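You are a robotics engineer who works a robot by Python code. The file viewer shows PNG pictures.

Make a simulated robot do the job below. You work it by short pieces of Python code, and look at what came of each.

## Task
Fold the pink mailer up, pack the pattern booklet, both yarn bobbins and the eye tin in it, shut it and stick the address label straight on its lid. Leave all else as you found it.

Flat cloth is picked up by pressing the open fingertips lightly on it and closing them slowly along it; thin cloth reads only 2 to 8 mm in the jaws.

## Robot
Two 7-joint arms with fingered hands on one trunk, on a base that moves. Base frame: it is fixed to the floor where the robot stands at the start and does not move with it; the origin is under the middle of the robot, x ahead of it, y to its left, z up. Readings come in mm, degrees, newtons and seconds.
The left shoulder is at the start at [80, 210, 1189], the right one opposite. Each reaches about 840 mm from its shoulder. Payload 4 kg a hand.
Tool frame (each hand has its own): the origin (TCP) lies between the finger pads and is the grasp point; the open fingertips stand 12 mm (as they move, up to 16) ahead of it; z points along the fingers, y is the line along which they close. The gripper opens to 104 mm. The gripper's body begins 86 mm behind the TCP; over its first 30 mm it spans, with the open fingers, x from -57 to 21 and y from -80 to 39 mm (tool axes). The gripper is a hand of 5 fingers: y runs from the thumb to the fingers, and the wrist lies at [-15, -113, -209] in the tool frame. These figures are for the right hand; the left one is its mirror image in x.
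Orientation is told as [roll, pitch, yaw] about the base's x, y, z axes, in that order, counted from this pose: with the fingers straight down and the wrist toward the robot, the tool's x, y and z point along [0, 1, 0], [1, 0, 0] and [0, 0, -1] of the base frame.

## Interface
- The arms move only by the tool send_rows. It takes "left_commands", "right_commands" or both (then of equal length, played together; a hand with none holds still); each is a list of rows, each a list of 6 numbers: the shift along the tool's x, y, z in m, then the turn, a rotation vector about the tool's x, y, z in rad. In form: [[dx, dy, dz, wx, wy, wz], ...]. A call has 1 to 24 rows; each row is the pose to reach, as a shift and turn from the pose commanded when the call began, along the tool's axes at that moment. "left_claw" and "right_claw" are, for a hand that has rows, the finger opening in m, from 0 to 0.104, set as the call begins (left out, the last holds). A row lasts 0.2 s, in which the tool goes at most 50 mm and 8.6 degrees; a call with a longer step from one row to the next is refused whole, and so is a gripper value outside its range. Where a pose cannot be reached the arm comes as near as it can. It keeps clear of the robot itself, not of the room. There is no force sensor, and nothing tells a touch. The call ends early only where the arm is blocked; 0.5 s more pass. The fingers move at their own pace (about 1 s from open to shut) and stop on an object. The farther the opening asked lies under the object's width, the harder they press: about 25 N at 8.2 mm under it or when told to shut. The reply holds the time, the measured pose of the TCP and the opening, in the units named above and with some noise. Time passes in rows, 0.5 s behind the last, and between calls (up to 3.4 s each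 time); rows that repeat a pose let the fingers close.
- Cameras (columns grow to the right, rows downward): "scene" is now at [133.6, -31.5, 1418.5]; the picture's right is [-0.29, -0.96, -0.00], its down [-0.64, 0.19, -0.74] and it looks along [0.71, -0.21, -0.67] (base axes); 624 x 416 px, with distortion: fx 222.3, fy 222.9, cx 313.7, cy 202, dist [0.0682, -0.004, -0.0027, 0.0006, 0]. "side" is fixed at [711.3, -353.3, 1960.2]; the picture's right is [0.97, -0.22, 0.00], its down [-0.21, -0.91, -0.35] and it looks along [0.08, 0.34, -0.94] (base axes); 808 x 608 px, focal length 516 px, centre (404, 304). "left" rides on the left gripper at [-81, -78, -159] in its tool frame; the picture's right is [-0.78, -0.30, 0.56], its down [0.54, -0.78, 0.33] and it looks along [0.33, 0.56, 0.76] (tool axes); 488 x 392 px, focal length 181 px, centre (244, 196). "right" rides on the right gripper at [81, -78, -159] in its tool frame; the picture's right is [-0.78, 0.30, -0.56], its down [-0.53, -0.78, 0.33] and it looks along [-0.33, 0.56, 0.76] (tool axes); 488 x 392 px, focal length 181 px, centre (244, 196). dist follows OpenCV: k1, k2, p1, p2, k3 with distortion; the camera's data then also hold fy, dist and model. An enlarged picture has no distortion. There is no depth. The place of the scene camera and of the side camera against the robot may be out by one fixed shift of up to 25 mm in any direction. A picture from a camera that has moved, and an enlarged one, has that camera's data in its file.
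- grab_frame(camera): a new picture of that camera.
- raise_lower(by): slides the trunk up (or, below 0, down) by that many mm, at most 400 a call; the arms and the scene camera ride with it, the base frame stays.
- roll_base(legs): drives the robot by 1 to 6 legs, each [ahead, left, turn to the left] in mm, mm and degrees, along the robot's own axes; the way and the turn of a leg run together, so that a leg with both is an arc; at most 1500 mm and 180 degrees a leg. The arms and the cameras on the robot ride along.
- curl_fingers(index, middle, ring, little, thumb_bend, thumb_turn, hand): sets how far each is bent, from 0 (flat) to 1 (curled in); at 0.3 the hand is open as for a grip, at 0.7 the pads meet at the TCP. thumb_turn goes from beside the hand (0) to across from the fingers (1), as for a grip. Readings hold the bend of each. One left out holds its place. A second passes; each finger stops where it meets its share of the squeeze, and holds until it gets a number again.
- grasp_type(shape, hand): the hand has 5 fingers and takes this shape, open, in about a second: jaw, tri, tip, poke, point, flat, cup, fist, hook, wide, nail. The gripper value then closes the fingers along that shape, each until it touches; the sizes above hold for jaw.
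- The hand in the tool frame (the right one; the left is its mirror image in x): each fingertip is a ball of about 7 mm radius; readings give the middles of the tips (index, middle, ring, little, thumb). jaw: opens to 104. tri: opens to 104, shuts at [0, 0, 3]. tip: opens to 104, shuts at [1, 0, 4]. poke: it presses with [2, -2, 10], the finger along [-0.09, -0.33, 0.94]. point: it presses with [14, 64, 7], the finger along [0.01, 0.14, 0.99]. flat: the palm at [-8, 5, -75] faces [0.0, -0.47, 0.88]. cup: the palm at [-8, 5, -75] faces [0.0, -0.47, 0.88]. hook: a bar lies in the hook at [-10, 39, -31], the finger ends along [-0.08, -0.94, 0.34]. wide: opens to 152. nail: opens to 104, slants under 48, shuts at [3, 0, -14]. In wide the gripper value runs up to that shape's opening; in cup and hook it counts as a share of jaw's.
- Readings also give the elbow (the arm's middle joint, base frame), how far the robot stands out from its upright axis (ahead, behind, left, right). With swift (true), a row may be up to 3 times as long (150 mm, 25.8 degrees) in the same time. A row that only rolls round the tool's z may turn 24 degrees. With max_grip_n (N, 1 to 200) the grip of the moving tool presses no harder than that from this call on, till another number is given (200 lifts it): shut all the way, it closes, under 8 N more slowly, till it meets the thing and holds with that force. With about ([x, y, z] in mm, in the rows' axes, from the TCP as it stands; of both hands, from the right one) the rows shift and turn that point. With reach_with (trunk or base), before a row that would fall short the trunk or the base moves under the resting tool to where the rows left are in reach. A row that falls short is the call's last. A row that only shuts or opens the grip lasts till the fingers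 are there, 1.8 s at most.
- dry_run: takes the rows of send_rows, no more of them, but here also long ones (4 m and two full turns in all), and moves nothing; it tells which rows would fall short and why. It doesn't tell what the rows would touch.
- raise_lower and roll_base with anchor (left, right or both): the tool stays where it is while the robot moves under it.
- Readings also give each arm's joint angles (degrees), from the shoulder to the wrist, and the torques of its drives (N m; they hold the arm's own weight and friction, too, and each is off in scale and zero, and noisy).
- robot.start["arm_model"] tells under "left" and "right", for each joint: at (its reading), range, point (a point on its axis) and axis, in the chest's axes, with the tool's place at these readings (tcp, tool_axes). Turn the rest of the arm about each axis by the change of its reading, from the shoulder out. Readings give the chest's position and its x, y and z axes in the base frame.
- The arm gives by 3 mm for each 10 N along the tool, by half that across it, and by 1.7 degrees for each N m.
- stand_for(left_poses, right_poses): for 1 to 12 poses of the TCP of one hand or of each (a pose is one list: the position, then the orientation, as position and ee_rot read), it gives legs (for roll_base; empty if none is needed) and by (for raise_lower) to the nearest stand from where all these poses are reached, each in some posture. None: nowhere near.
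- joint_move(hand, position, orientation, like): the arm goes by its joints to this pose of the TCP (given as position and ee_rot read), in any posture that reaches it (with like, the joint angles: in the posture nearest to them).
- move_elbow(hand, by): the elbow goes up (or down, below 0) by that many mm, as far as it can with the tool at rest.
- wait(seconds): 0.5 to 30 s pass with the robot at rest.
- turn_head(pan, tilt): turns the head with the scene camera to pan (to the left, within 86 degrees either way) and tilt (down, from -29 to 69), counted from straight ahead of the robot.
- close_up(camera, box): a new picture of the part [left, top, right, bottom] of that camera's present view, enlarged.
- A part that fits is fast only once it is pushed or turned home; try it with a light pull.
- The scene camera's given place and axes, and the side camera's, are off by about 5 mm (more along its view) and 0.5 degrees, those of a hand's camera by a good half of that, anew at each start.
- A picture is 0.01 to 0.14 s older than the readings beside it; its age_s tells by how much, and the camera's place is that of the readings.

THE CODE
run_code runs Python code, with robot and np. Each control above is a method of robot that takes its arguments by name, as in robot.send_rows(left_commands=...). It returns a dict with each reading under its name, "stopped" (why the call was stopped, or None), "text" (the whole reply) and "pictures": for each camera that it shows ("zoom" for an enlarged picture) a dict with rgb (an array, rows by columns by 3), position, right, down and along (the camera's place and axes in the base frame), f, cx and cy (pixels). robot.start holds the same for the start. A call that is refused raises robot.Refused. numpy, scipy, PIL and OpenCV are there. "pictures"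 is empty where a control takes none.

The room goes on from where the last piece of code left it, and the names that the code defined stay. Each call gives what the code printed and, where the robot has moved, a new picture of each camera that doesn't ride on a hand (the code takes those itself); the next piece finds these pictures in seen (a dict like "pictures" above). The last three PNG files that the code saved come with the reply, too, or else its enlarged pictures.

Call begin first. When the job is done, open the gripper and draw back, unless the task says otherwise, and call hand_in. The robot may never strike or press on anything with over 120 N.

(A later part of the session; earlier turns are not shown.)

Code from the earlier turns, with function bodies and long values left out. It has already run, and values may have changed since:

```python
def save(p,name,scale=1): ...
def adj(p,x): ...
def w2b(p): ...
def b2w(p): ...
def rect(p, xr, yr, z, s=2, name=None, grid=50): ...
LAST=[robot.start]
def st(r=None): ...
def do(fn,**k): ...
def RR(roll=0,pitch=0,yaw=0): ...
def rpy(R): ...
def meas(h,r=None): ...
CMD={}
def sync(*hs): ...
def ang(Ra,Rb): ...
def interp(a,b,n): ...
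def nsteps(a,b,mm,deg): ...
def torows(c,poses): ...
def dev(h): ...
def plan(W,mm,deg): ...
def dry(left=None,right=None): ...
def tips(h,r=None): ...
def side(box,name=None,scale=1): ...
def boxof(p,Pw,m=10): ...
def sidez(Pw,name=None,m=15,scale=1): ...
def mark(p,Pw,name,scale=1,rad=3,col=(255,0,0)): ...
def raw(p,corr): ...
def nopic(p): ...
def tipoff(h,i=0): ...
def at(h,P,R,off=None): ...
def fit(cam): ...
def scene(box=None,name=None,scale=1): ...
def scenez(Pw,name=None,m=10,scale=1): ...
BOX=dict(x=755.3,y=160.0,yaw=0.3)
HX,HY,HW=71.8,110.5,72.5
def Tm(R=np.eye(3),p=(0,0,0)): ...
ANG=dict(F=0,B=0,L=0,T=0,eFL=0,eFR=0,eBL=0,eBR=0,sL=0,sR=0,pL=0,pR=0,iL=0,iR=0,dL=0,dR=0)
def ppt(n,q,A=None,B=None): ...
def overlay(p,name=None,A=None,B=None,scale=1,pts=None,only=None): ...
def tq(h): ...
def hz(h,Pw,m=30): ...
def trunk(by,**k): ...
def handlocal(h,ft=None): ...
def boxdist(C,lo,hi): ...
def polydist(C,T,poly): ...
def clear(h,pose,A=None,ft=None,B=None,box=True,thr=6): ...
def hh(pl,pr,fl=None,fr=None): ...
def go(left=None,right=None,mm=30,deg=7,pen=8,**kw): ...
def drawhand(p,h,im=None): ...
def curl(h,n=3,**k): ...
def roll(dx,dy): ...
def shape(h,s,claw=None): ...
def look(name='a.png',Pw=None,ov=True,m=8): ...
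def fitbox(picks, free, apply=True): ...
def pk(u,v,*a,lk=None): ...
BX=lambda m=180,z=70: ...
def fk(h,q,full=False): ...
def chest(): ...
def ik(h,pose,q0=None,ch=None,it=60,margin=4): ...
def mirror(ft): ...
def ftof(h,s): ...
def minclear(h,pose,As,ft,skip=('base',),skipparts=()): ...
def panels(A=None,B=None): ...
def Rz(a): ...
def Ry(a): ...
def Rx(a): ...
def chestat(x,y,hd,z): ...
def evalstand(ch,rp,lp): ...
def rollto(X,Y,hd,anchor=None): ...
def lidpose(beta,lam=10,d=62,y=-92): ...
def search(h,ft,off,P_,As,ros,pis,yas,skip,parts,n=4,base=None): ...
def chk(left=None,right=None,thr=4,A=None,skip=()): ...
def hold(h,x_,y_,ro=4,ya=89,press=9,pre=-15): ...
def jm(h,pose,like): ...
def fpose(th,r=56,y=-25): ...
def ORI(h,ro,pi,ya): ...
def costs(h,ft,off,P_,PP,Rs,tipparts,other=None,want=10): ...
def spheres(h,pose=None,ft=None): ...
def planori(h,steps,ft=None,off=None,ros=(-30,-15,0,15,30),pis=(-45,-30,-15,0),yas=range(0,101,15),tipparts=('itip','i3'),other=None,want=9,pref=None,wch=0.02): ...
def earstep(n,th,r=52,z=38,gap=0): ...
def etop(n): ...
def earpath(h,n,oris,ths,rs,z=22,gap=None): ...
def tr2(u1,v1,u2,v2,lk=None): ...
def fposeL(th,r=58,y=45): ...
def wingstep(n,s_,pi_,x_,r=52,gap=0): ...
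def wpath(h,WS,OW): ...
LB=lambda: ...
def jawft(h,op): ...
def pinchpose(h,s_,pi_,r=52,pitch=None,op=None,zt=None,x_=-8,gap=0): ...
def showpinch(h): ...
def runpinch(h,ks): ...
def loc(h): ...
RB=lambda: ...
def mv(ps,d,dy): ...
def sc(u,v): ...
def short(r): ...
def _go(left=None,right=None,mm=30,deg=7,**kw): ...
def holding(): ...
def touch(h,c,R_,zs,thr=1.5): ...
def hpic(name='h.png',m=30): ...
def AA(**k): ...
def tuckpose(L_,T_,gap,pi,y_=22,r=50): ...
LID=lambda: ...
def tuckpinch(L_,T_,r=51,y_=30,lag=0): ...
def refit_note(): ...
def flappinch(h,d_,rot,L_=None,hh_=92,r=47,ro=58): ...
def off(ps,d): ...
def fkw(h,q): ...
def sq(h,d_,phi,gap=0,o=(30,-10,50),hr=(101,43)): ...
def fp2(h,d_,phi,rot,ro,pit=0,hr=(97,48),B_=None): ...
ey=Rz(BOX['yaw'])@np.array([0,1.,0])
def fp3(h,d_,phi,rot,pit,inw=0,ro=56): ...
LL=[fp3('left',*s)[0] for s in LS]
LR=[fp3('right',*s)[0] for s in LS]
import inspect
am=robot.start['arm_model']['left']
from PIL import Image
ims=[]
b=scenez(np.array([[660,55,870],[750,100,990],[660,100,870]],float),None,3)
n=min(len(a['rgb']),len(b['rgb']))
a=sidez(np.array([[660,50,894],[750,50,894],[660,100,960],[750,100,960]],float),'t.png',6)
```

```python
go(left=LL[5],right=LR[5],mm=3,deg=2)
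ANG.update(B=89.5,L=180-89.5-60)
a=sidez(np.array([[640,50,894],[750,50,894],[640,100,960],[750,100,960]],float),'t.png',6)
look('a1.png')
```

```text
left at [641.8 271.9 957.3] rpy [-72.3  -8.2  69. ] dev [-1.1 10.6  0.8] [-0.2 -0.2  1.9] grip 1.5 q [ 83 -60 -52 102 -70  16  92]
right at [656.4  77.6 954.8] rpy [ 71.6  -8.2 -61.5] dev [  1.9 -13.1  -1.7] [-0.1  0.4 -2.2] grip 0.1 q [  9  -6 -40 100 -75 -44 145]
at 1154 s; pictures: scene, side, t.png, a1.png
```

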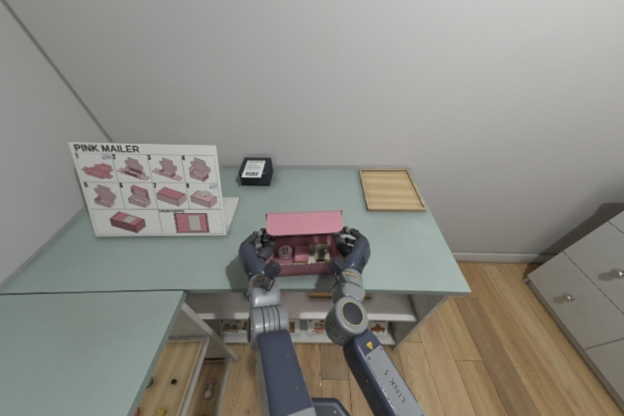

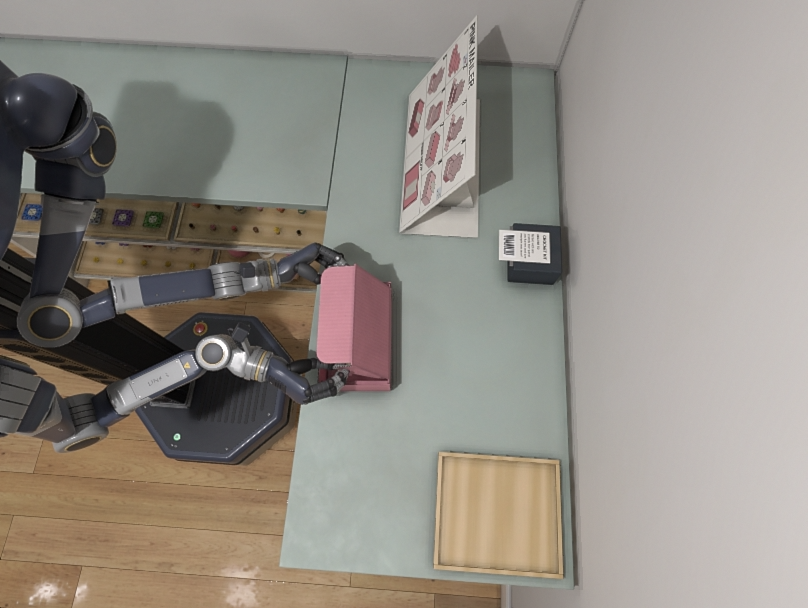

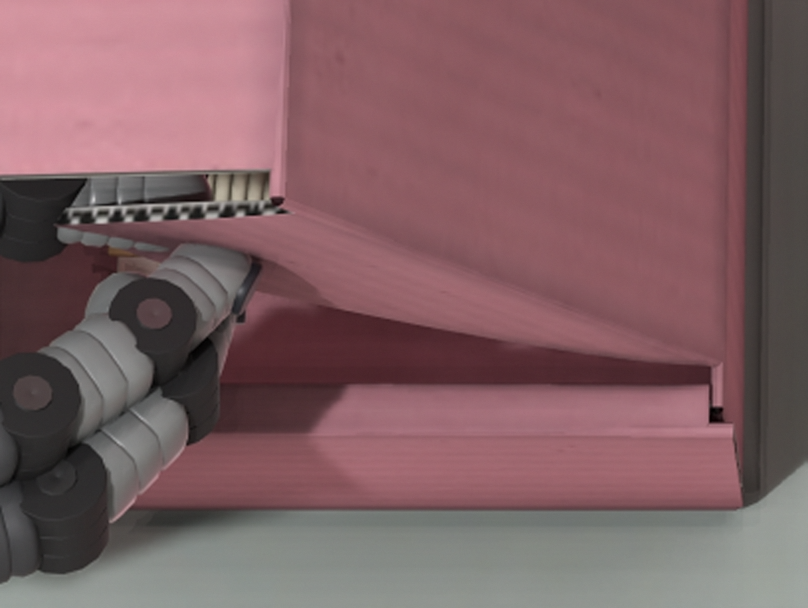

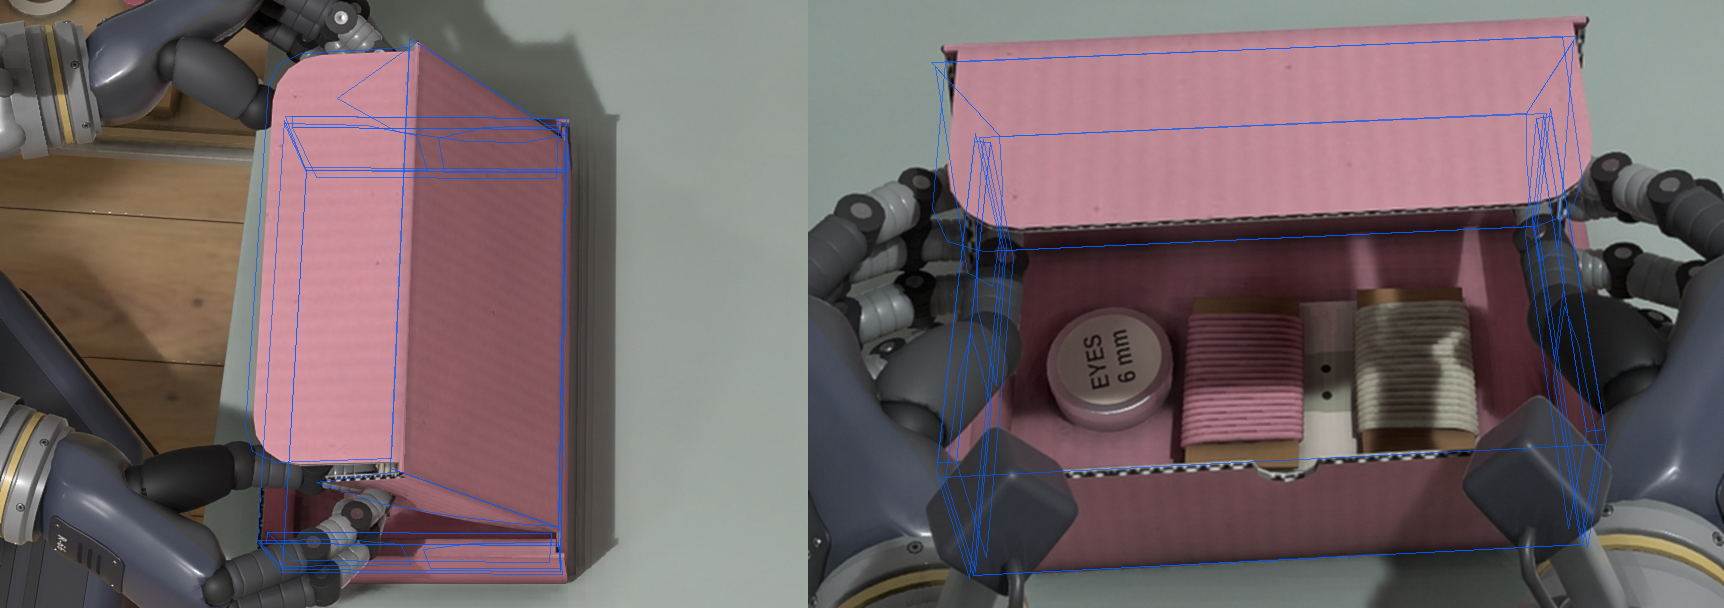

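```python
go(left=LL[6:8],right=LR[6:8],mm=3,deg=2)
ANG.update(B=89.5,L=180-89.5-52)
a=sidez(np.array([[640,50,894],[750,50,894],[640,100,960],[750,100,960]],float),'t.png',6)
look('a1.png')
```

```text
left at [636.  274.6 943.1] rpy [-76.2 -10.6  68.9] dev [ 1.5  6.1 -0. ] [0.2 0.3 1.2] grip 1.7 q [ 82 -56 -48  98 -61  25  88]
right at [648.4  75.  942.9] rpy [ 76.6 -10.5 -61.6] dev [ 1.3 -7.6 -0.2] [ 0.1 -0.  -1.5] grip 0.1 q [ 12 -10 -39  95 -94 -37 163]
at 1156 s; pictures: scene, side, t.png, a1.png
```

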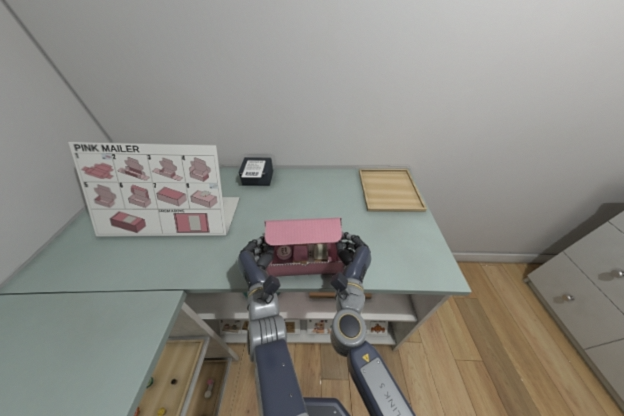

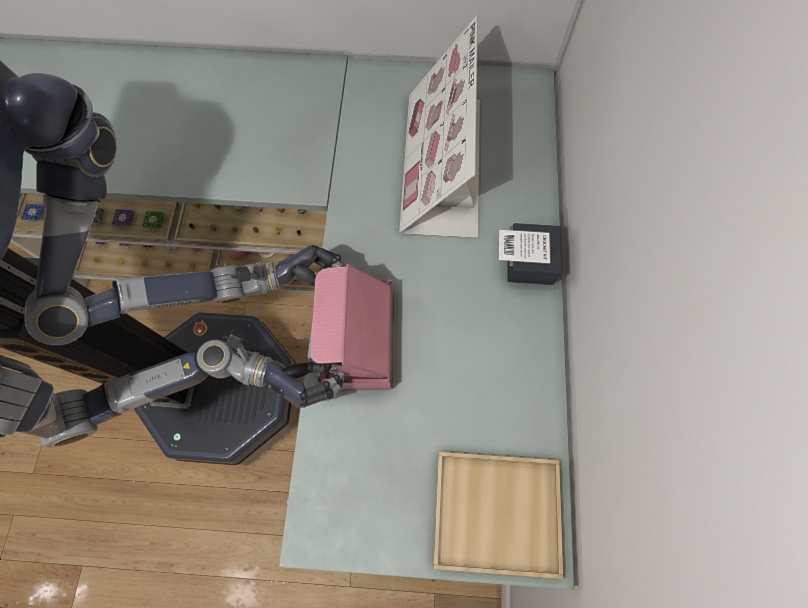

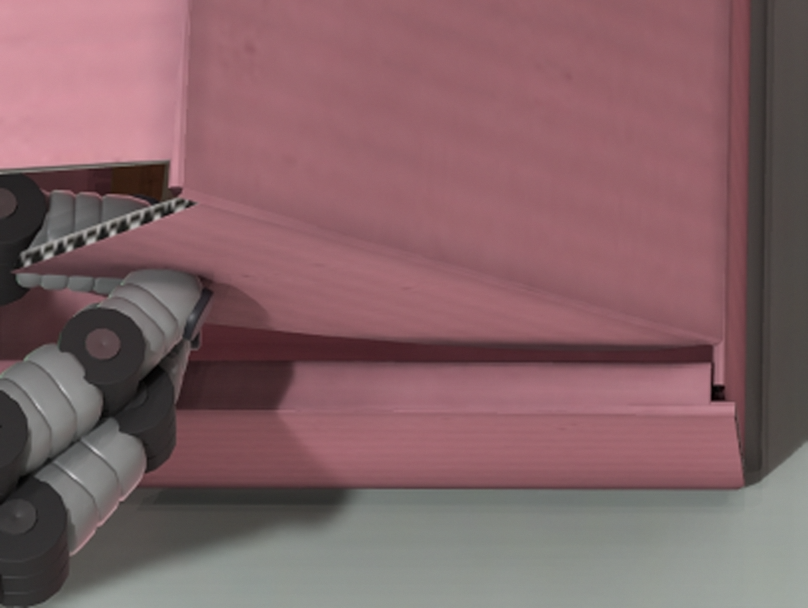

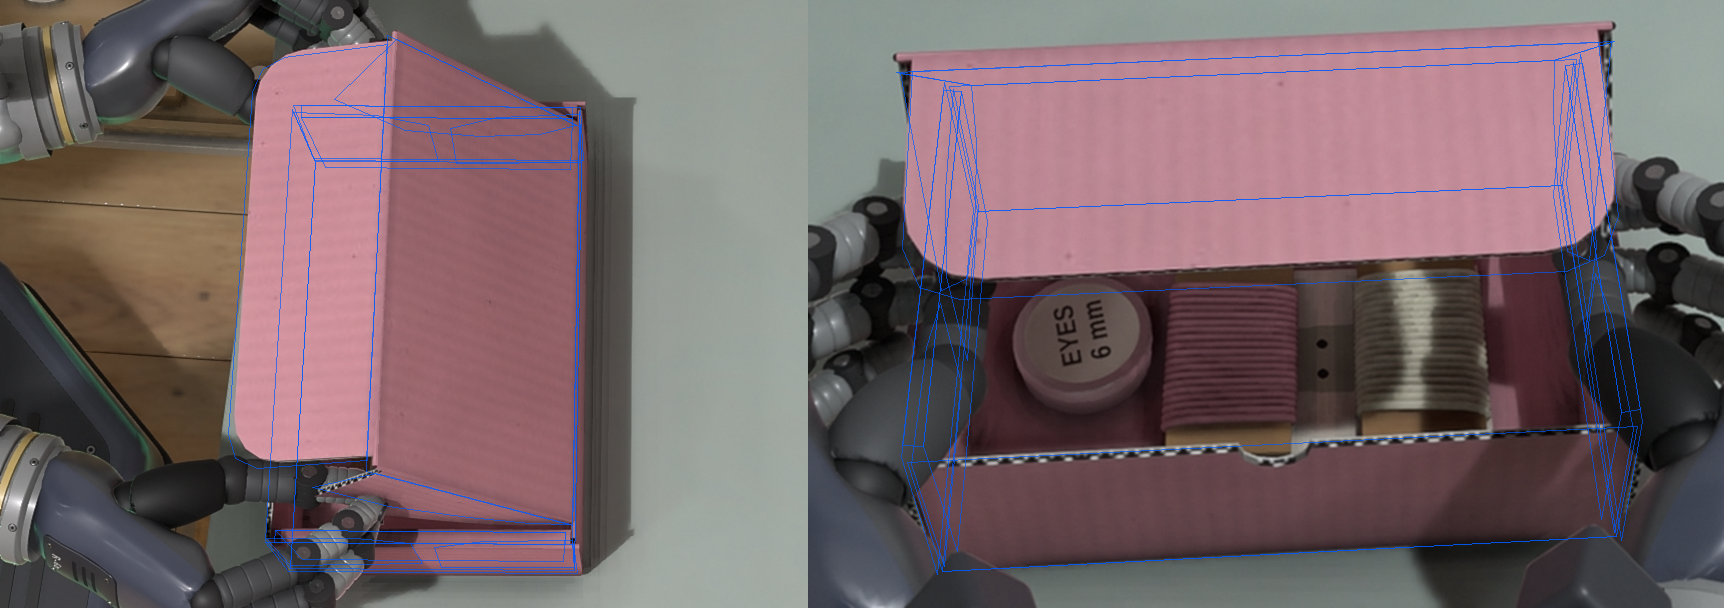

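```python
pl=fp3('left',89,51,62,23,1)[0]; pr_=fp3('right',90,51,62,23,2)[0]
chk(left=pl,right=pr_,A=AA(dL=90,dR=90),skip=('dL','dR'))
go(left=pl,right=pr_,mm=3,deg=2)
a=sidez(np.array([[640,50,894],[750,50,894],[640,100,960],[750,100,960]],float),'t.png',6)
look('a1.png',ov=False)
```

```text
chk {('left', 'sL'): (3.8, 'ltip', 0, 1), ('left', 'pL'): (3.8, 'ltip', 0, 1), ('right', 'sR'): (2.1, 'ltip', 0, 1), ('right', 'pR'): (2.1, 'ltip', 0, 1)} hands ('wrist', 'wrist', 73.9)
left at [633.8 282.4 940.2] rpy [-76.2 -10.2  68.5] dev [ 0.9  4.8 -1.1] [-0.2  0.5  0.8] grip 0.1 q [ 80 -54 -48  98 -61  23  90]
right at [647.4  69.6 940.7] rpy [ 76.7 -10.5 -61.1] dev [ 0.8 -5.5 -0.6] [ 0.1 -0.1 -1. ] grip 0.1 q [ 12 -11 -37  96 -95 -35 164]
at 1157 s; pictures: scene, side, t.png, a1.png
```

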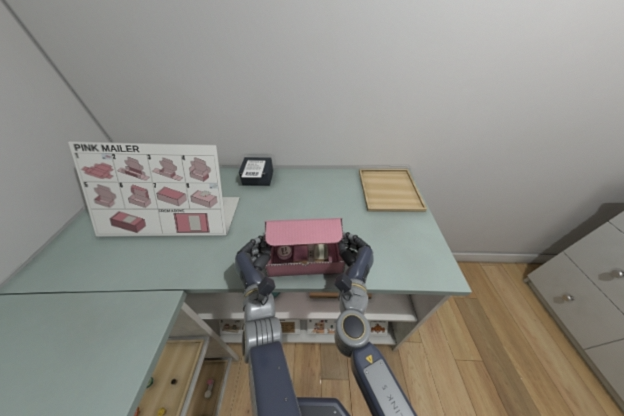

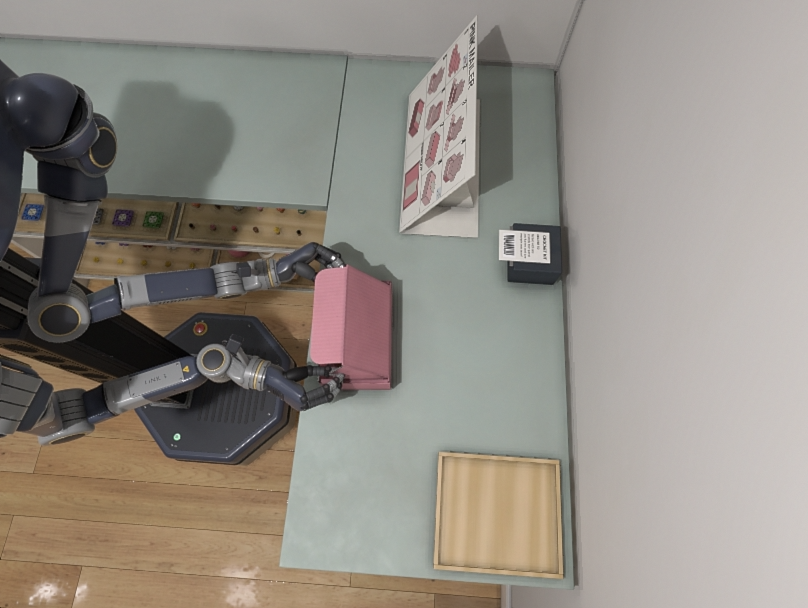

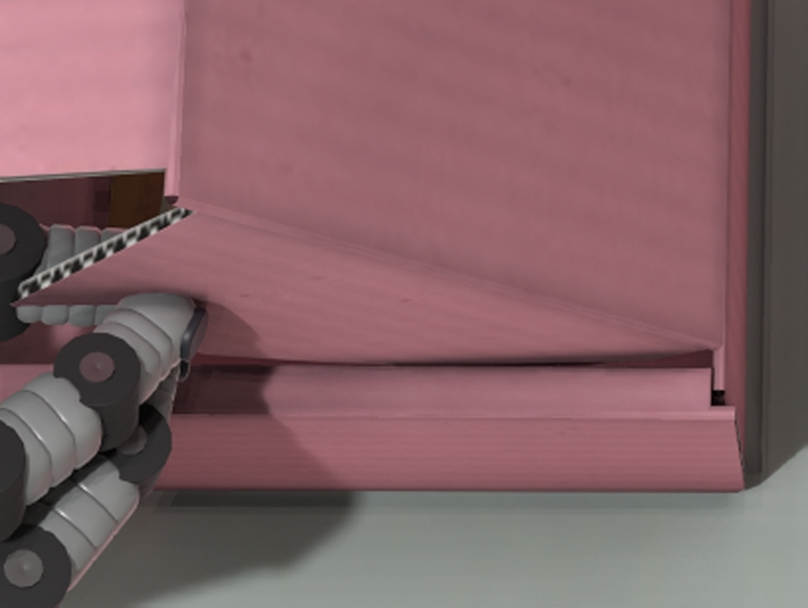

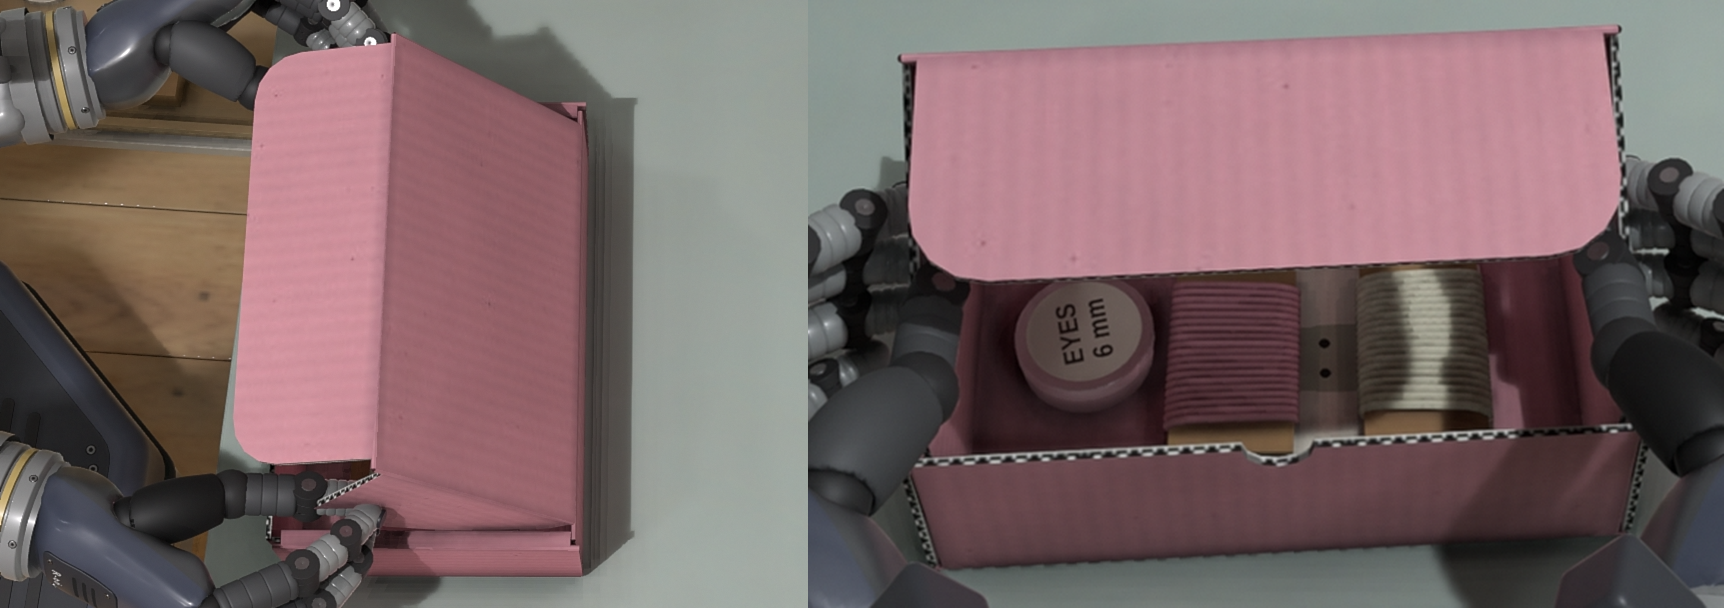

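```python
picks=[pk(394,36,'L',(140,102.5,0)),pk(374,473,'L',(140,-102.5,0)),pk(580,121,'L',(0,102.5,0)),pk(573,526,'L',(0,-102.5,0)),
pk(241,340,'T',(67,-82,0),(67,82,0)),pk(251,150,'T',(67,-82,0),(67,82,0)),
pk(902,58,'L',(140,102.5,0)),pk(1618,29,'L',(140,-102.5,0)),pk(1100,456,'F',(-HW,-HY,0),(-HW,HY,0)),pk(1500,436,'F',(-HW,-HY,0),(-HW,HY,0)),pk(1300,269,'T',(67,-82,0),(67,82,0)),
pk(450,575,'base',(-HX,-113.5,-1),(HX,-113.5,-1))]
fitbox(picks,['x','y','yaw','L','T','B'])
ANG.update(dL=87,dR=87)
print('phi',180-ANG['B']-ANG['L'])
for h in('left','right'):
    T=panels()['d'+h[0].upper()][0]; print(h,np.round((tips(h)-T[:3,3])@T[:3,:3],1).tolist())
ps=meas('right')
for d in(0,10,20,30,45,60,80):
    print(d,clear('right',off(ps,d),ft=jawft('right',14),thr=6))
look('a1.png')
```

```text
{'x': 667.0, 'y': 176.9, 'yaw': 4.1, 'L': 37.9, 'T': 69.1, 'B': 88.7} res mm [-0.5 -0.7  0.  -1.  -0.3  2.8  0.7 -0.2  0.5 -0.7 -1.   0.7 -0.5 -0.3  0.1 -0.1 -0.3 -0.9]
phi 53.439157672325116
left [[98.6, 41.9, -4.5], [85.8, 57.5, -7.2], [78.8, 72.4, -7.9], [75.9, 87.8, -18.4], [95.4, 52.4, 5.0]]
right [[97.7, -44.2, -3.5], [87.3, -57.7, -5.4], [81.1, -71.9, -4.5], [76.9, -88.4, -15.5], [95.9, -53.6, 5.7]]
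0 [('dR', 'itip', 2.1)]
10 [('dR', 'ttip', 1.9)]
20 [('dR', 'ttip', 0.6)]
30 []
45 []
60 []
80 []
at 1157 s; pictures: a1.png
```

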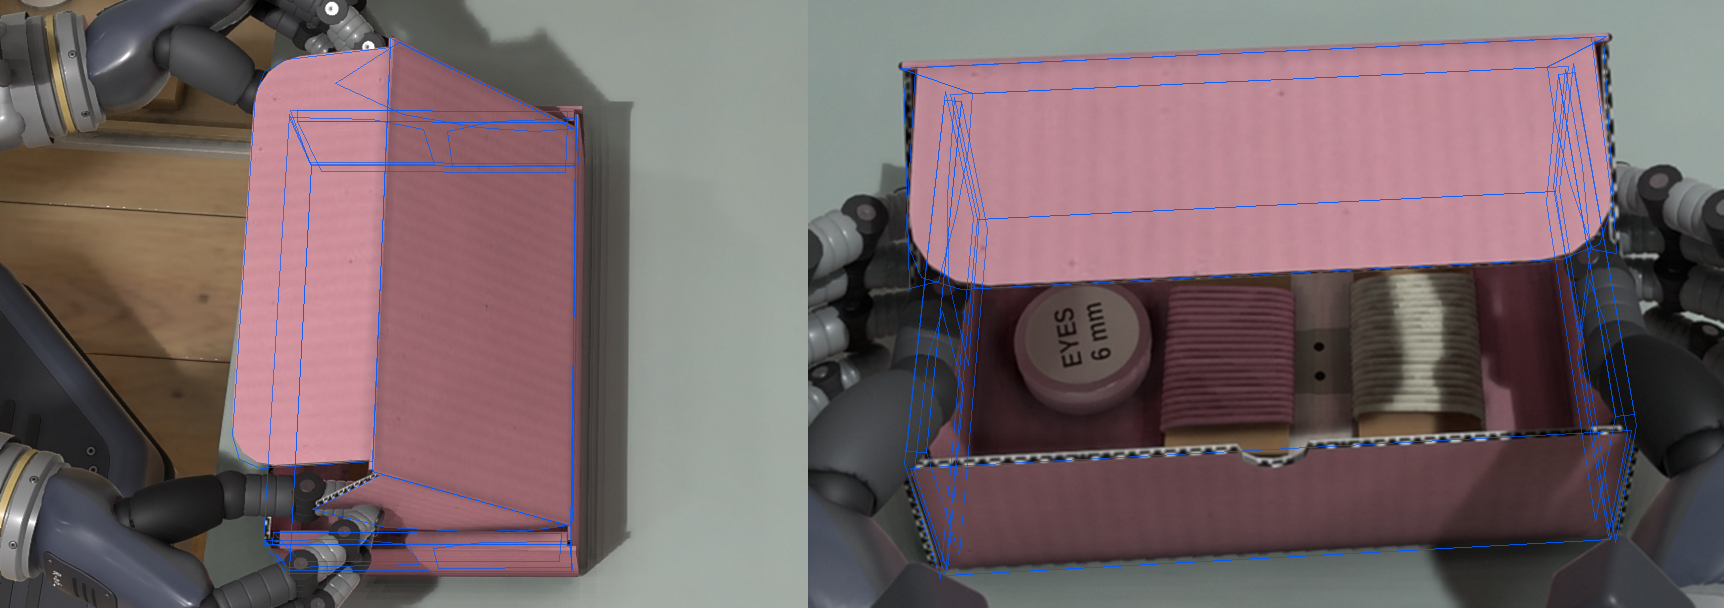

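```python
go(left=(CMD['left'][0]+4*ey+[0,0,-1],CMD['left'][1]),right=(CMD['right'][0]-5*ey,CMD['right'][1]),mm=2)
a=sidez(np.array([[640,50,894],[750,50,894],[640,100,960],[750,100,960]],float),'t0.png',6)
go(right=[CMD['right']]*4,right_claw=0.015)
print(dev('left'))
a=sidez(np.array([[640,50,894],[750,50,894],[640,100,960],[750,100,960]],float),'t.png',6)
look('a1.png')
```

```text
left at [632.8 283.1 939. ] rpy [-76.3 -10.2  68.3] dev [ 0.1  1.6 -1.3] [-0.3  0.4  0.6] grip 1.0 q [ 80 -53 -48  98 -61  23  91]
right at [647.1  65.6 940. ] rpy [ 76.5 -10.2 -60.8] dev [ 0.1 -4.6 -1.3] [ 0.3  0.2 -0.7] grip 0.1 q [ 12 -12 -36  96 -94 -34 163]
right at [648.5  68.3 942.6] rpy [ 76.7 -10.4 -60. ] dev [ 1.5 -1.9  1.3] [ 0.2 -0.   0.1] grip 13.6 q [ 12 -12 -36  96 -95 -32 164]
(array([ 0.91,  0.89, -1.51]), array([-0.18,  0.55,  0.1 ]))
at 1160 s; pictures: scene, side, t0.png, t.png, a1.png
```

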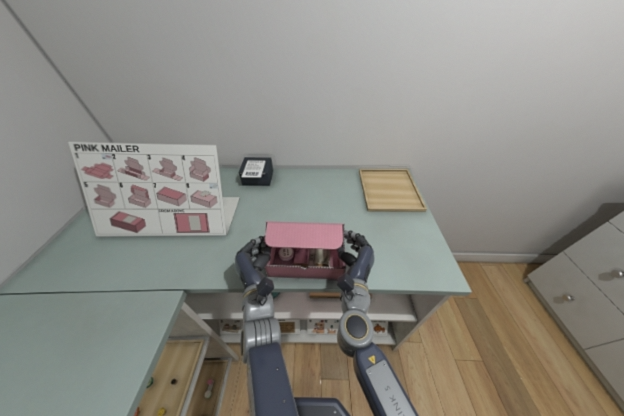

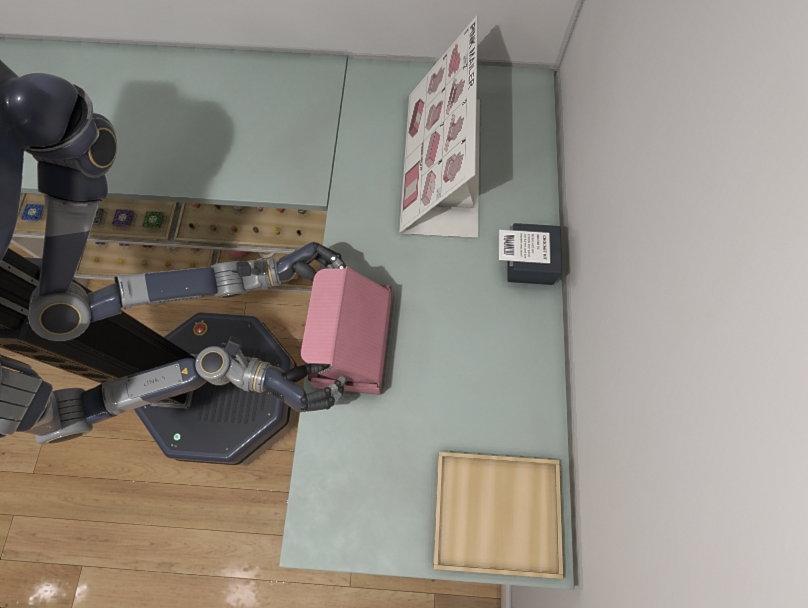

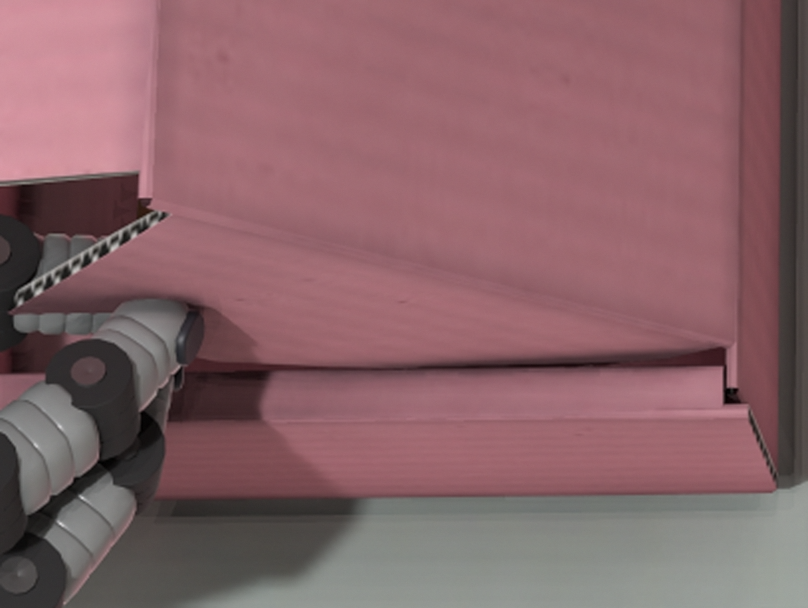

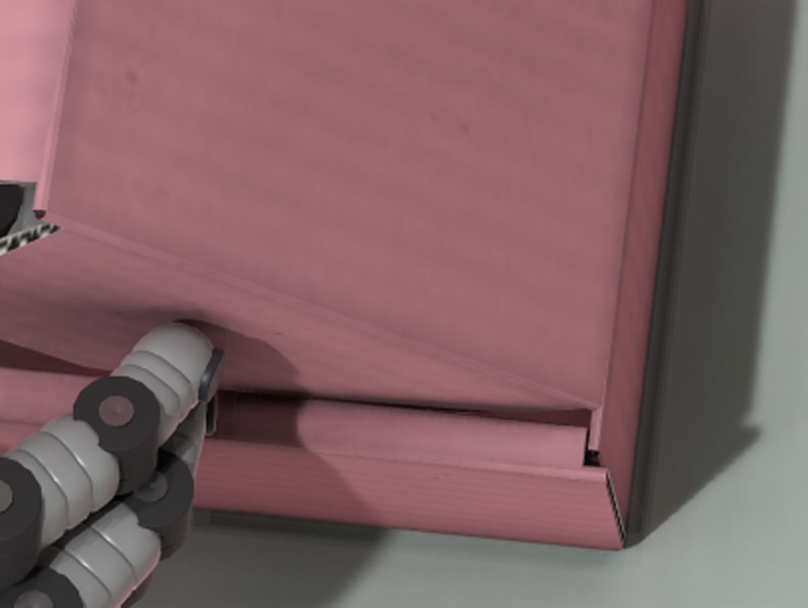

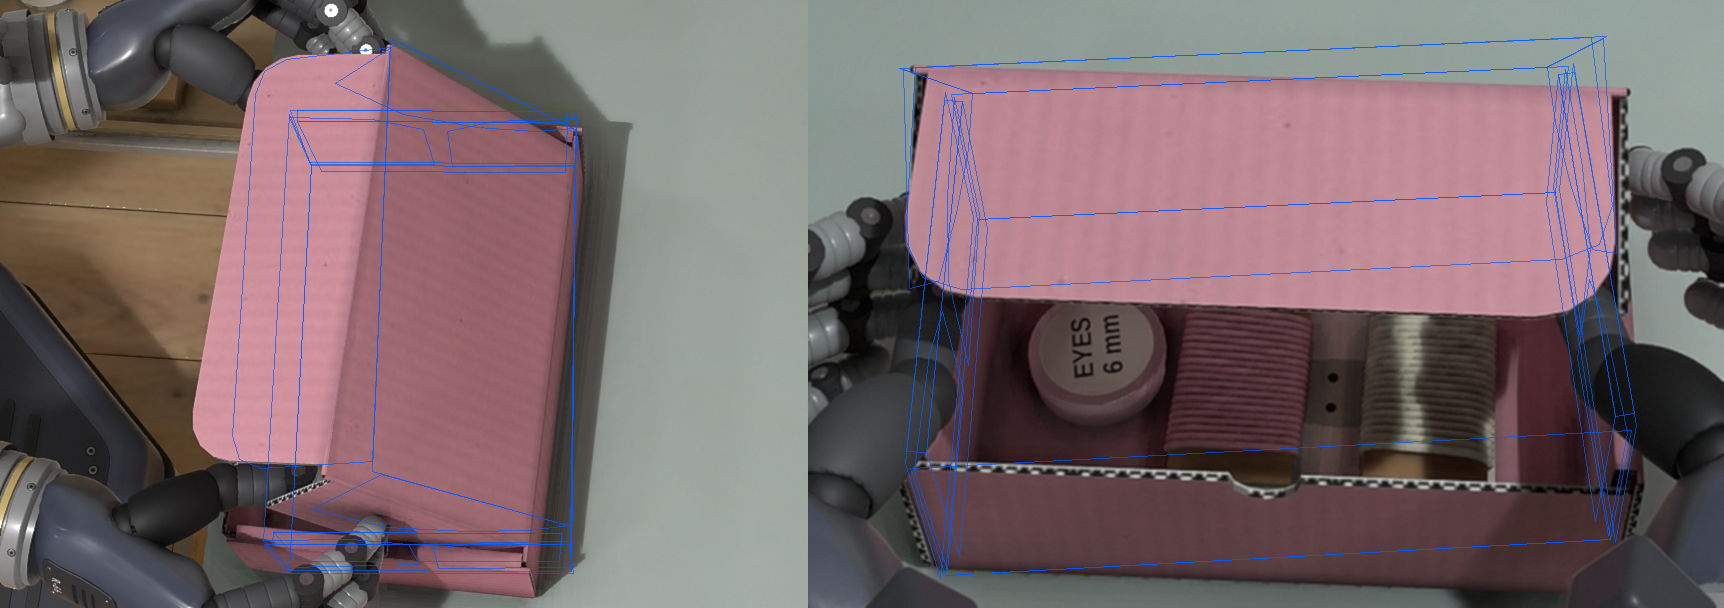

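```python
picks=[pk(389,46,'L',(140,102.5,0)),pk(324,478,'L',(140,-102.5,0)),pk(574,143,'L',(0,102.5,0)),pk(526,546,'L',(0,-102.5,0)),
pk(205,340,'T',(67,-82,0),(67,82,0)),pk(233,160,'T',(67,-82,0),(67,82,0)),
pk(913,69,'L',(140,102.5,0)),pk(1628,92,'L',(140,-102.5,0)),pk(1100,471,'F',(-HW,-HY,0),(-HW,HY,0)),pk(1500,486,'F',(-HW,-HY,0),(-HW,HY,0)),pk(1300,308,'T',(67,-82,0),(67,82,0)),
pk(535,596,'base',(HX+1,-113.5,0))]
fitbox(picks,['x','y','yaw','L','T','B'])
print('phi',180-ANG['B']-ANG['L'])
for h in('left','right'):
    T=panels()['d'+h[0].upper()][0]; print(h,np.round((tips(h)-T[:3,3])@T[:3,:3],1).tolist())
ps=meas('right')
for d in(0,10,20,30,45,60,80):
    print(d,clear('right',off(ps,d),thr=6))
print([np.round(ppt('base',(x_,y_,0))) for x_ in(-HX,HX) for y_ in(-HY,HY)])
print(ps[1][:,2])
look('a1.png')
```

```text
{'x': 658.1, 'y': 172.6, 'yaw': -1.2, 'L': 36.6, 'T': 66.9, 'B': 90.1} res mm [-0.7 -0.7  0.3 -0.7 -0.8  3.2  0.8  0.1  0.4 -0.7 -1.   0.8 -1.  -0.5 -0.1 -0.8 -0.4 -0.8  0.1]
phi 53.3691105509712
left [[98.5, 42.8, -4.6], [85.7, 58.8, -6.6], [77.8, 73.3, -9.1], [75.5, 89.4, -18.6], [93.9, 52.7, 3.2]]
right [[85.8, -21.7, -10.1], [73.1, -32.4, -13.3], [64.9, -45.8, -19.8], [62.8, -61.8, -29.5], [87.7, -40.3, 14.9]]
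0 [('dR', 't2', 1.2)]
10 [('dR', 't2', -0.1)]
20 [('dR', 'ttip', -2.5)]
30 [('dR', 'ttip', -6.9)]
45 [('dR', 'ttip', 0.9)]
60 []
80 []
[array([584.,  64., 821.]), array([589., 285., 821.]), array([728.,  61., 821.]), array([732., 282., 821.])]
[ 0.86  0.45 -0.23]
at 1160 s; pictures: a1.png
```

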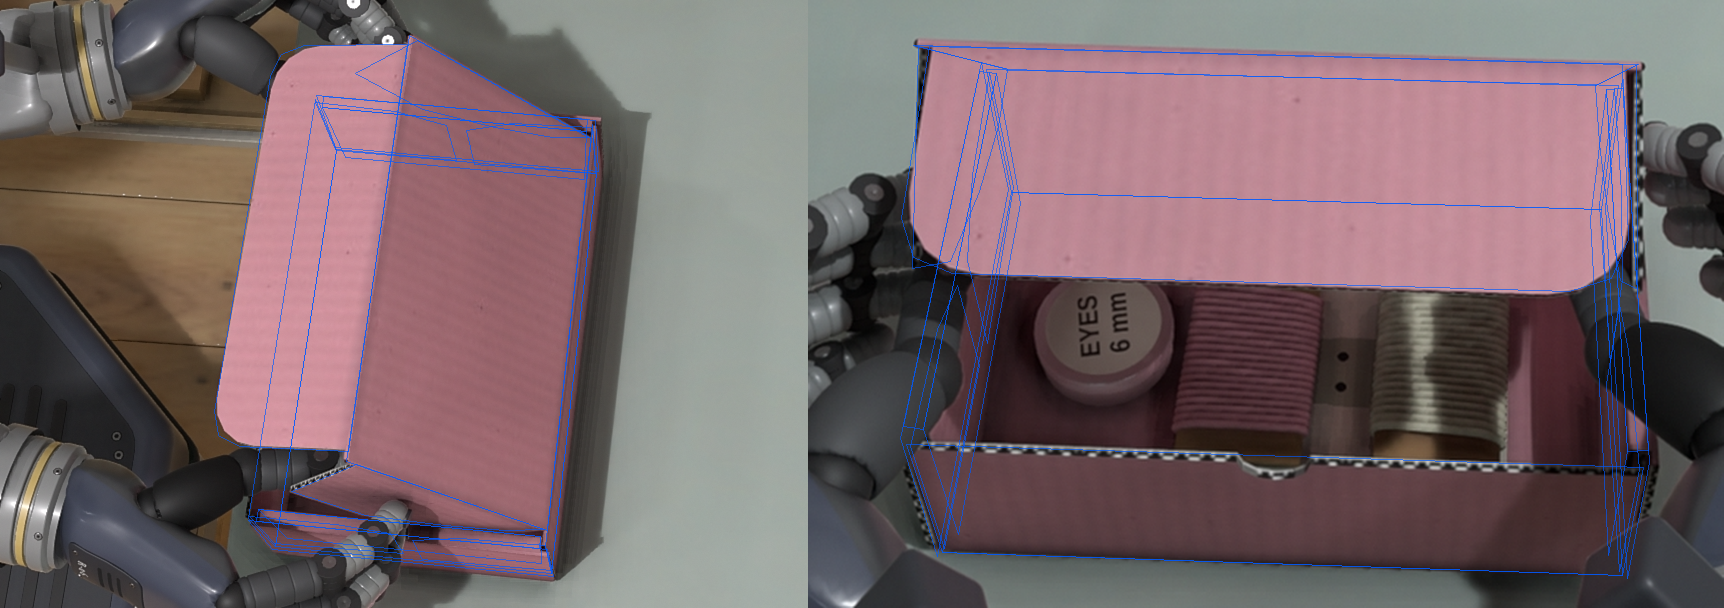

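```python
ps=meas('right')
for v in ([-1,0.0,0.1],[-1,-0.05,0.2],[-1,0.05,0.0]):
    print(v,[(d,clear('right',(ps[0]+d*np.array(v),ps[1]),thr=5)) for d in(10,20,30,40,50,60,75,90)])
W1=[(ps[0]+np.array([-25,0,3]),CMD['right'][1]),(ps[0]+np.array([-55,0,6]),CMD['right'][1]),(ps[0]+np.array([-70,-30,12]),CMD['right'][1])]
chk(right=W1); dry(right=W1)
q=None
for p in W1:
    q,e,a,el=ik('right',p,q); print(np.round(q),round(e,1),np.round(el))
```

```text
[-1, 0.0, 0.1] [(10, [('dR', 'itip', 1.9)]), (20, [('dR', 'itip', 1.7)]), (30, [('dR', 'itip', 1.5)]), (40, [('dR', 'itip', 1.3)]), (50, [('dR', 'itip', 3.2)]), (60, []), (75, []), (90, [])]
[-1, -0.05, 0.2] [(10, [('dR', 'itip', 2.4)]), (20, [('dR', 'itip', 2.7)]), (30, [('dR', 'itip', 3.1)]), (40, [('dR', 'itip', 3.5)]), (50, []), (60, []), (75, []), (90, [])]
[-1, 0.05, 0.0] [(10, [('dR', 'itip', 1.3)]), (20, [('dR', 'itip', 0.6)]), (30, [('dR', 'itip', -0.1)]), (40, [('dR', 'itip', -0.8)]), (50, [('dR', 'itip', -0.5)]), (60, []), (75, []), (90, [])]
chk {('right', 'dR'): (0.8, 'itip', 0, 8)} hands ('wrist', 'wrist', 83.4)
every row is in reach
right fingertips at the last pose, as now bent (base frame): [[573.0, -145.0, 962.0], [570.0, -149.0, 945.0], [563.0, -154.0, 931.0], [549.0, -162.0, 920.0], [564.0, -118.0, 951.0]]
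[  8. -16. -32. 100. -97. -33. 164.] 0.1 [110. -53. 959.]
[   2.  -21.  -29.  103. -100.  -35.  167.] 0.1 [ 83. -60. 970.]
[-11. -25. -15. 108. -97. -34. 168.] 0.1 [ 68. -89. 979.]
at 1160 s; pictures: scene, side
```

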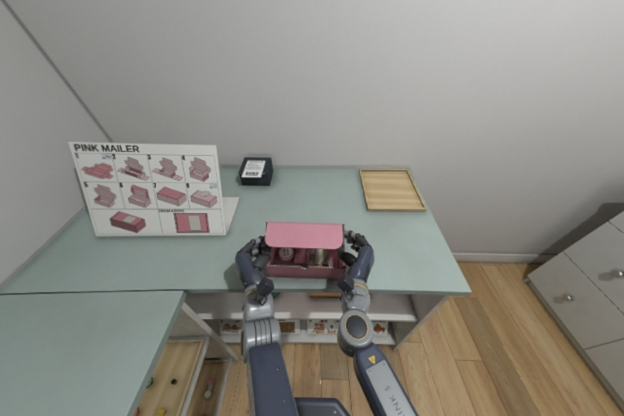

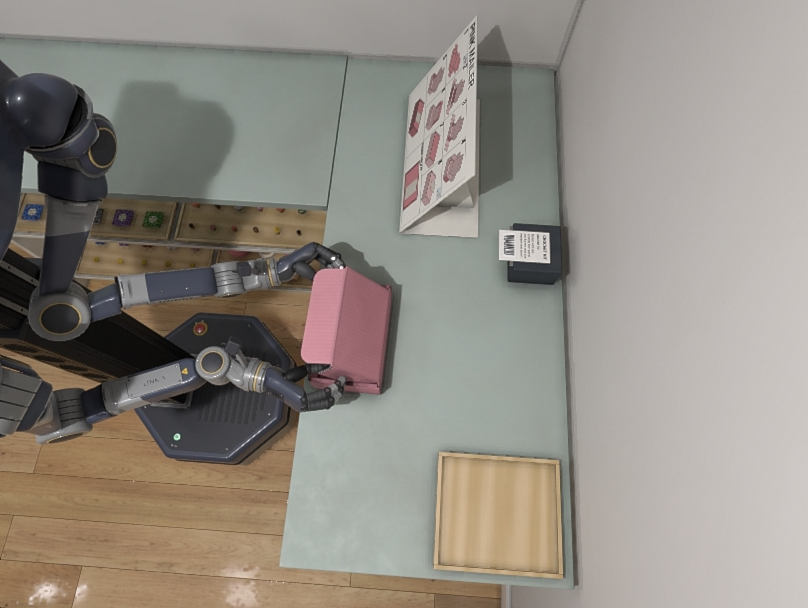

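```python
R_=CMD['right'][1]
W1=[(ps[0]+np.array([-20,-2,4]),R_),(ps[0]+np.array([-58,-4,10]),R_),(ps[0]+np.array([-70,-35,18]),R_)]
chk(right=W1)
go(right=W1[:1],mm=4,right_claw=0.018)
go(right=W1[1:],mm=7)
print(dev('left'))
look('a1.png')
```

```text
chk {('right', 'dR'): (1.9, 'itip', 0, 8)} hands ('wrist', 'wrist', 84.4)
right at [629.   65.8 946.8] rpy [ 76.7 -10.4 -60. ] dev [ 0.5 -0.5  0.2] [ 0.2 -0.   0.1] grip 15.8 q [ 11 -16 -34 100 -97 -31 164]
right at [579.4  31.9 960.2] rpy [ 76.7 -10.4 -59.9] dev [ 0.9 -1.4 -0.4] [ 0.2 -0.   0.2] grip 16.2 q [   6  -29  -23  110 -106  -24  172]
(array([ 1.02,  0.51, -1.11]), array([0.03, 0.25, 0.26]))
at 1164 s; pictures: scene, side, a1.png
```

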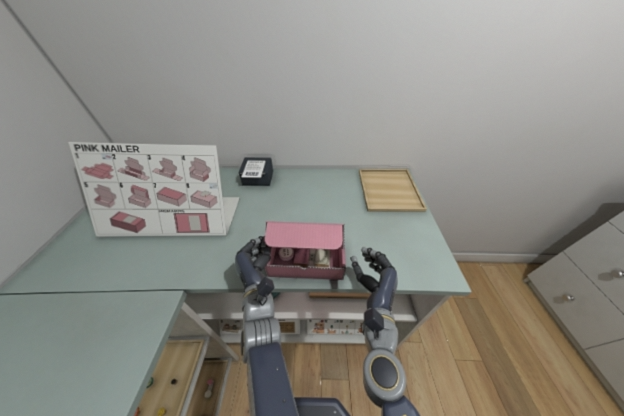

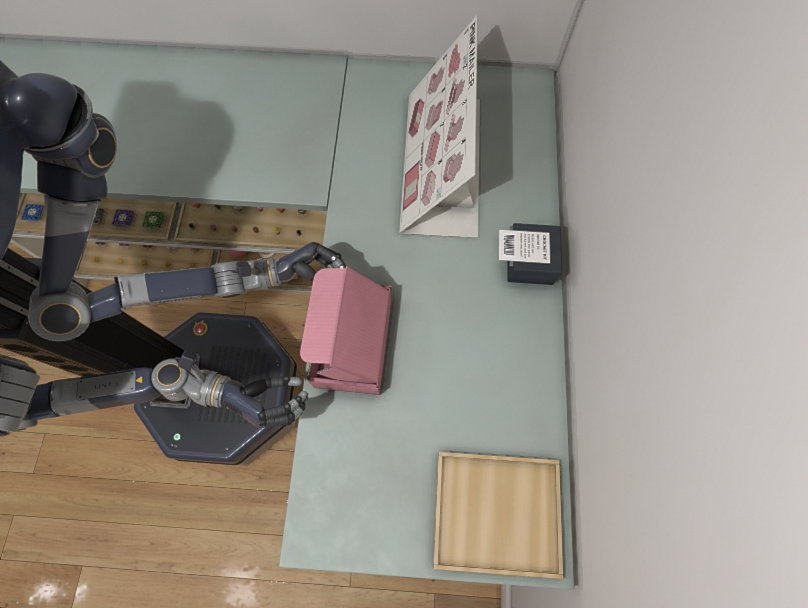

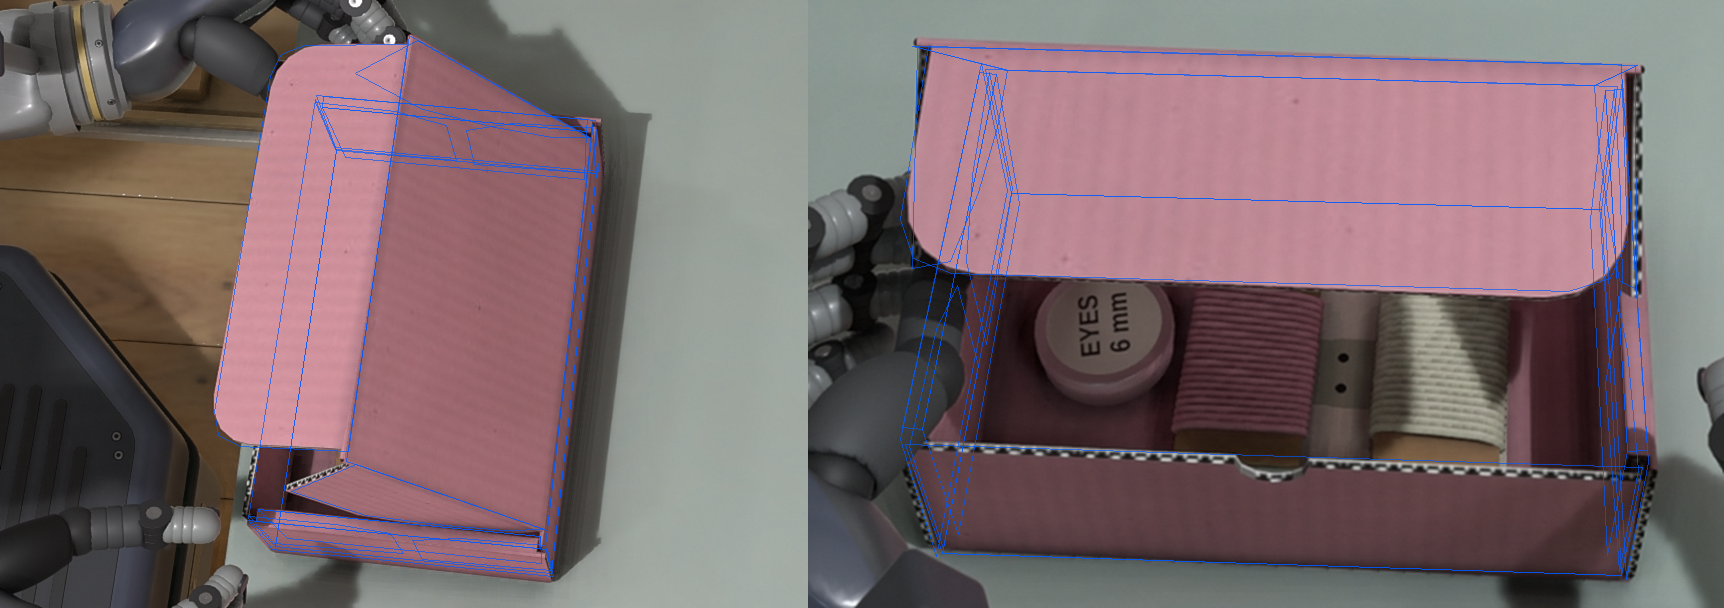

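```python
from scipy.optimize import brentq
def strad(phi,T_,r,op=40,y_=-5,B_=None,ro=0,gap=8.4,s=None):
    B_=B_ or ANG['B']; A_=AA(B=B_,L=180-B_-phi,T=T_); ft=np.array(jawft('right',op)); D=np.hypot(*(ft[0]-ft[4])[1:])
    pt=ppt('T',(r,y_,-gap-0.3),A_)
    f=lambda s_: np.linalg.norm(ppt('L',(140-s_,y_,-gap),A_)-pt)-D
    s_=brentq(f,-5,100); pf=ppt('L',(140-s_,y_,-gap),A_); d=Rz(-BOX['yaw'])@(pf-pt)
    a0=np.degrees(np.arctan2((ft[0]-ft[4])[2],(ft[0]-ft[4])[1]))
    pi=-np.degrees(np.arctan2(d[2],d[0]))-a0
    R_=Rz(BOX['yaw'])@ORI('right',ro,pi,0)
    return (pt-R_@ft[4],R_),A_,s_,pi
for a in((53.4,67,42),(53.4,67,45),(45,75,42),(35,78,42),(30,80,41),(30,95,40),(28,106,40),(22,106,40)):
    p,A_,s_,pi=strad(*a); q,e,an,el=ik('right',p,[0,10,-20,100,0,-90,20])
    print(a,np.round(p[0]),round(s_,1),round(pi,1),clear('right',p,A_,jawft('right',40),thr=2.5),np.round(q),round(e,1),round(an,1))
S0=strad(53.4,67,43)[0]
Wp=[(np.array([570,0,1030.]),ORI('right',50,-20,20)),(np.array([610,70,1085.]),ORI('right',15,-15,5)),(S0[0]+[0,0,45],ORI('right',0,-8,0)),(S0[0]+[0,0,15],S0[1])]
chk(right=Wp); dry(right=Wp+[S0])
```

```text
(53.4, 67, 42) [ 631.  168. 1008.] 8.1 -1.8 [('L', 'itip', 0.3), ('T', 'ttip', 0.1)] [ -15.   40.  -27.   96.   -8. -103.   38.] 0.0 0.0
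(53.4, 67, 45) [ 628.  168. 1010.] 2.8 -7.0 [('L', 'itip', 0.3), ('T', 'ttip', 0.1)] [ -16.   36.  -28.  100.  -13. -100.   39.] 0.0 0.0
(45, 75, 42) [616. 169. 989.] 8.7 -16.0 [('L', 'itip', 0.3), ('T', 'ttip', 0.1)] [-17.  25. -31. 105. -25. -90.  42.] 0.0 0.0
(35, 78, 42) [602. 169. 967.] 9.0 -28.0 [('L', 'itip', 0.3), ('T', 'ttip', 0.1)] [-18.  11. -34. 107. -44. -74.  50.] 0.0 0.0
(30, 80, 41) [598. 169. 955.] 11.3 -32.2 [('L', 'itip', 0.3), ('T', 'ttip', 0.1)] [-17.   7. -35. 106. -51. -68.  55.] 0.1 0.0
(30, 95, 40) [605. 169. 950.] 18.5 -36.1 [('L', 'itip', 0.3), ('T', 'ttip', 0.1)] [-17.   5. -35. 104. -57. -63.  60.] 0.3 0.0
(28, 106, 40) [609. 169. 941.] 25.8 -38.7 [('L', 'itip', 0.3), ('T', 'ttip', 0.1)] [-16.   3. -35. 101. -62. -59.  64.] 0.0 0.0
(22, 106, 40) [605. 169. 929.] 25.8 -44.7 [('L', 'itip', 0.3), ('T', 'ttip', 0.1)] [-15.  -1. -37.  97. -75. -54.  76.] 0.3 0.1
chk {} hands ('t1', 'ttip', 112.8)
right hand would fall short: row 2, 3, 4, 5 (row 2: joint 5, 7 at its end (1 is at the shoulder); short by 24.0 mm and 11.0 degrees; another posture of the arm reaches the last pose; with reach_with the robot looks for a place from which the rows are in reach)
right fingertips at the last pose, as now bent (base frame): [[669.0, -24.0, 1006.0], [664.0, -40.0, 1005.0], [660.0, -56.0, 1010.0], [656.0, -70.0, 1022.0], [636.0, -19.0, 1004.0]]
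at 1164 s; pictures: scene, side
```

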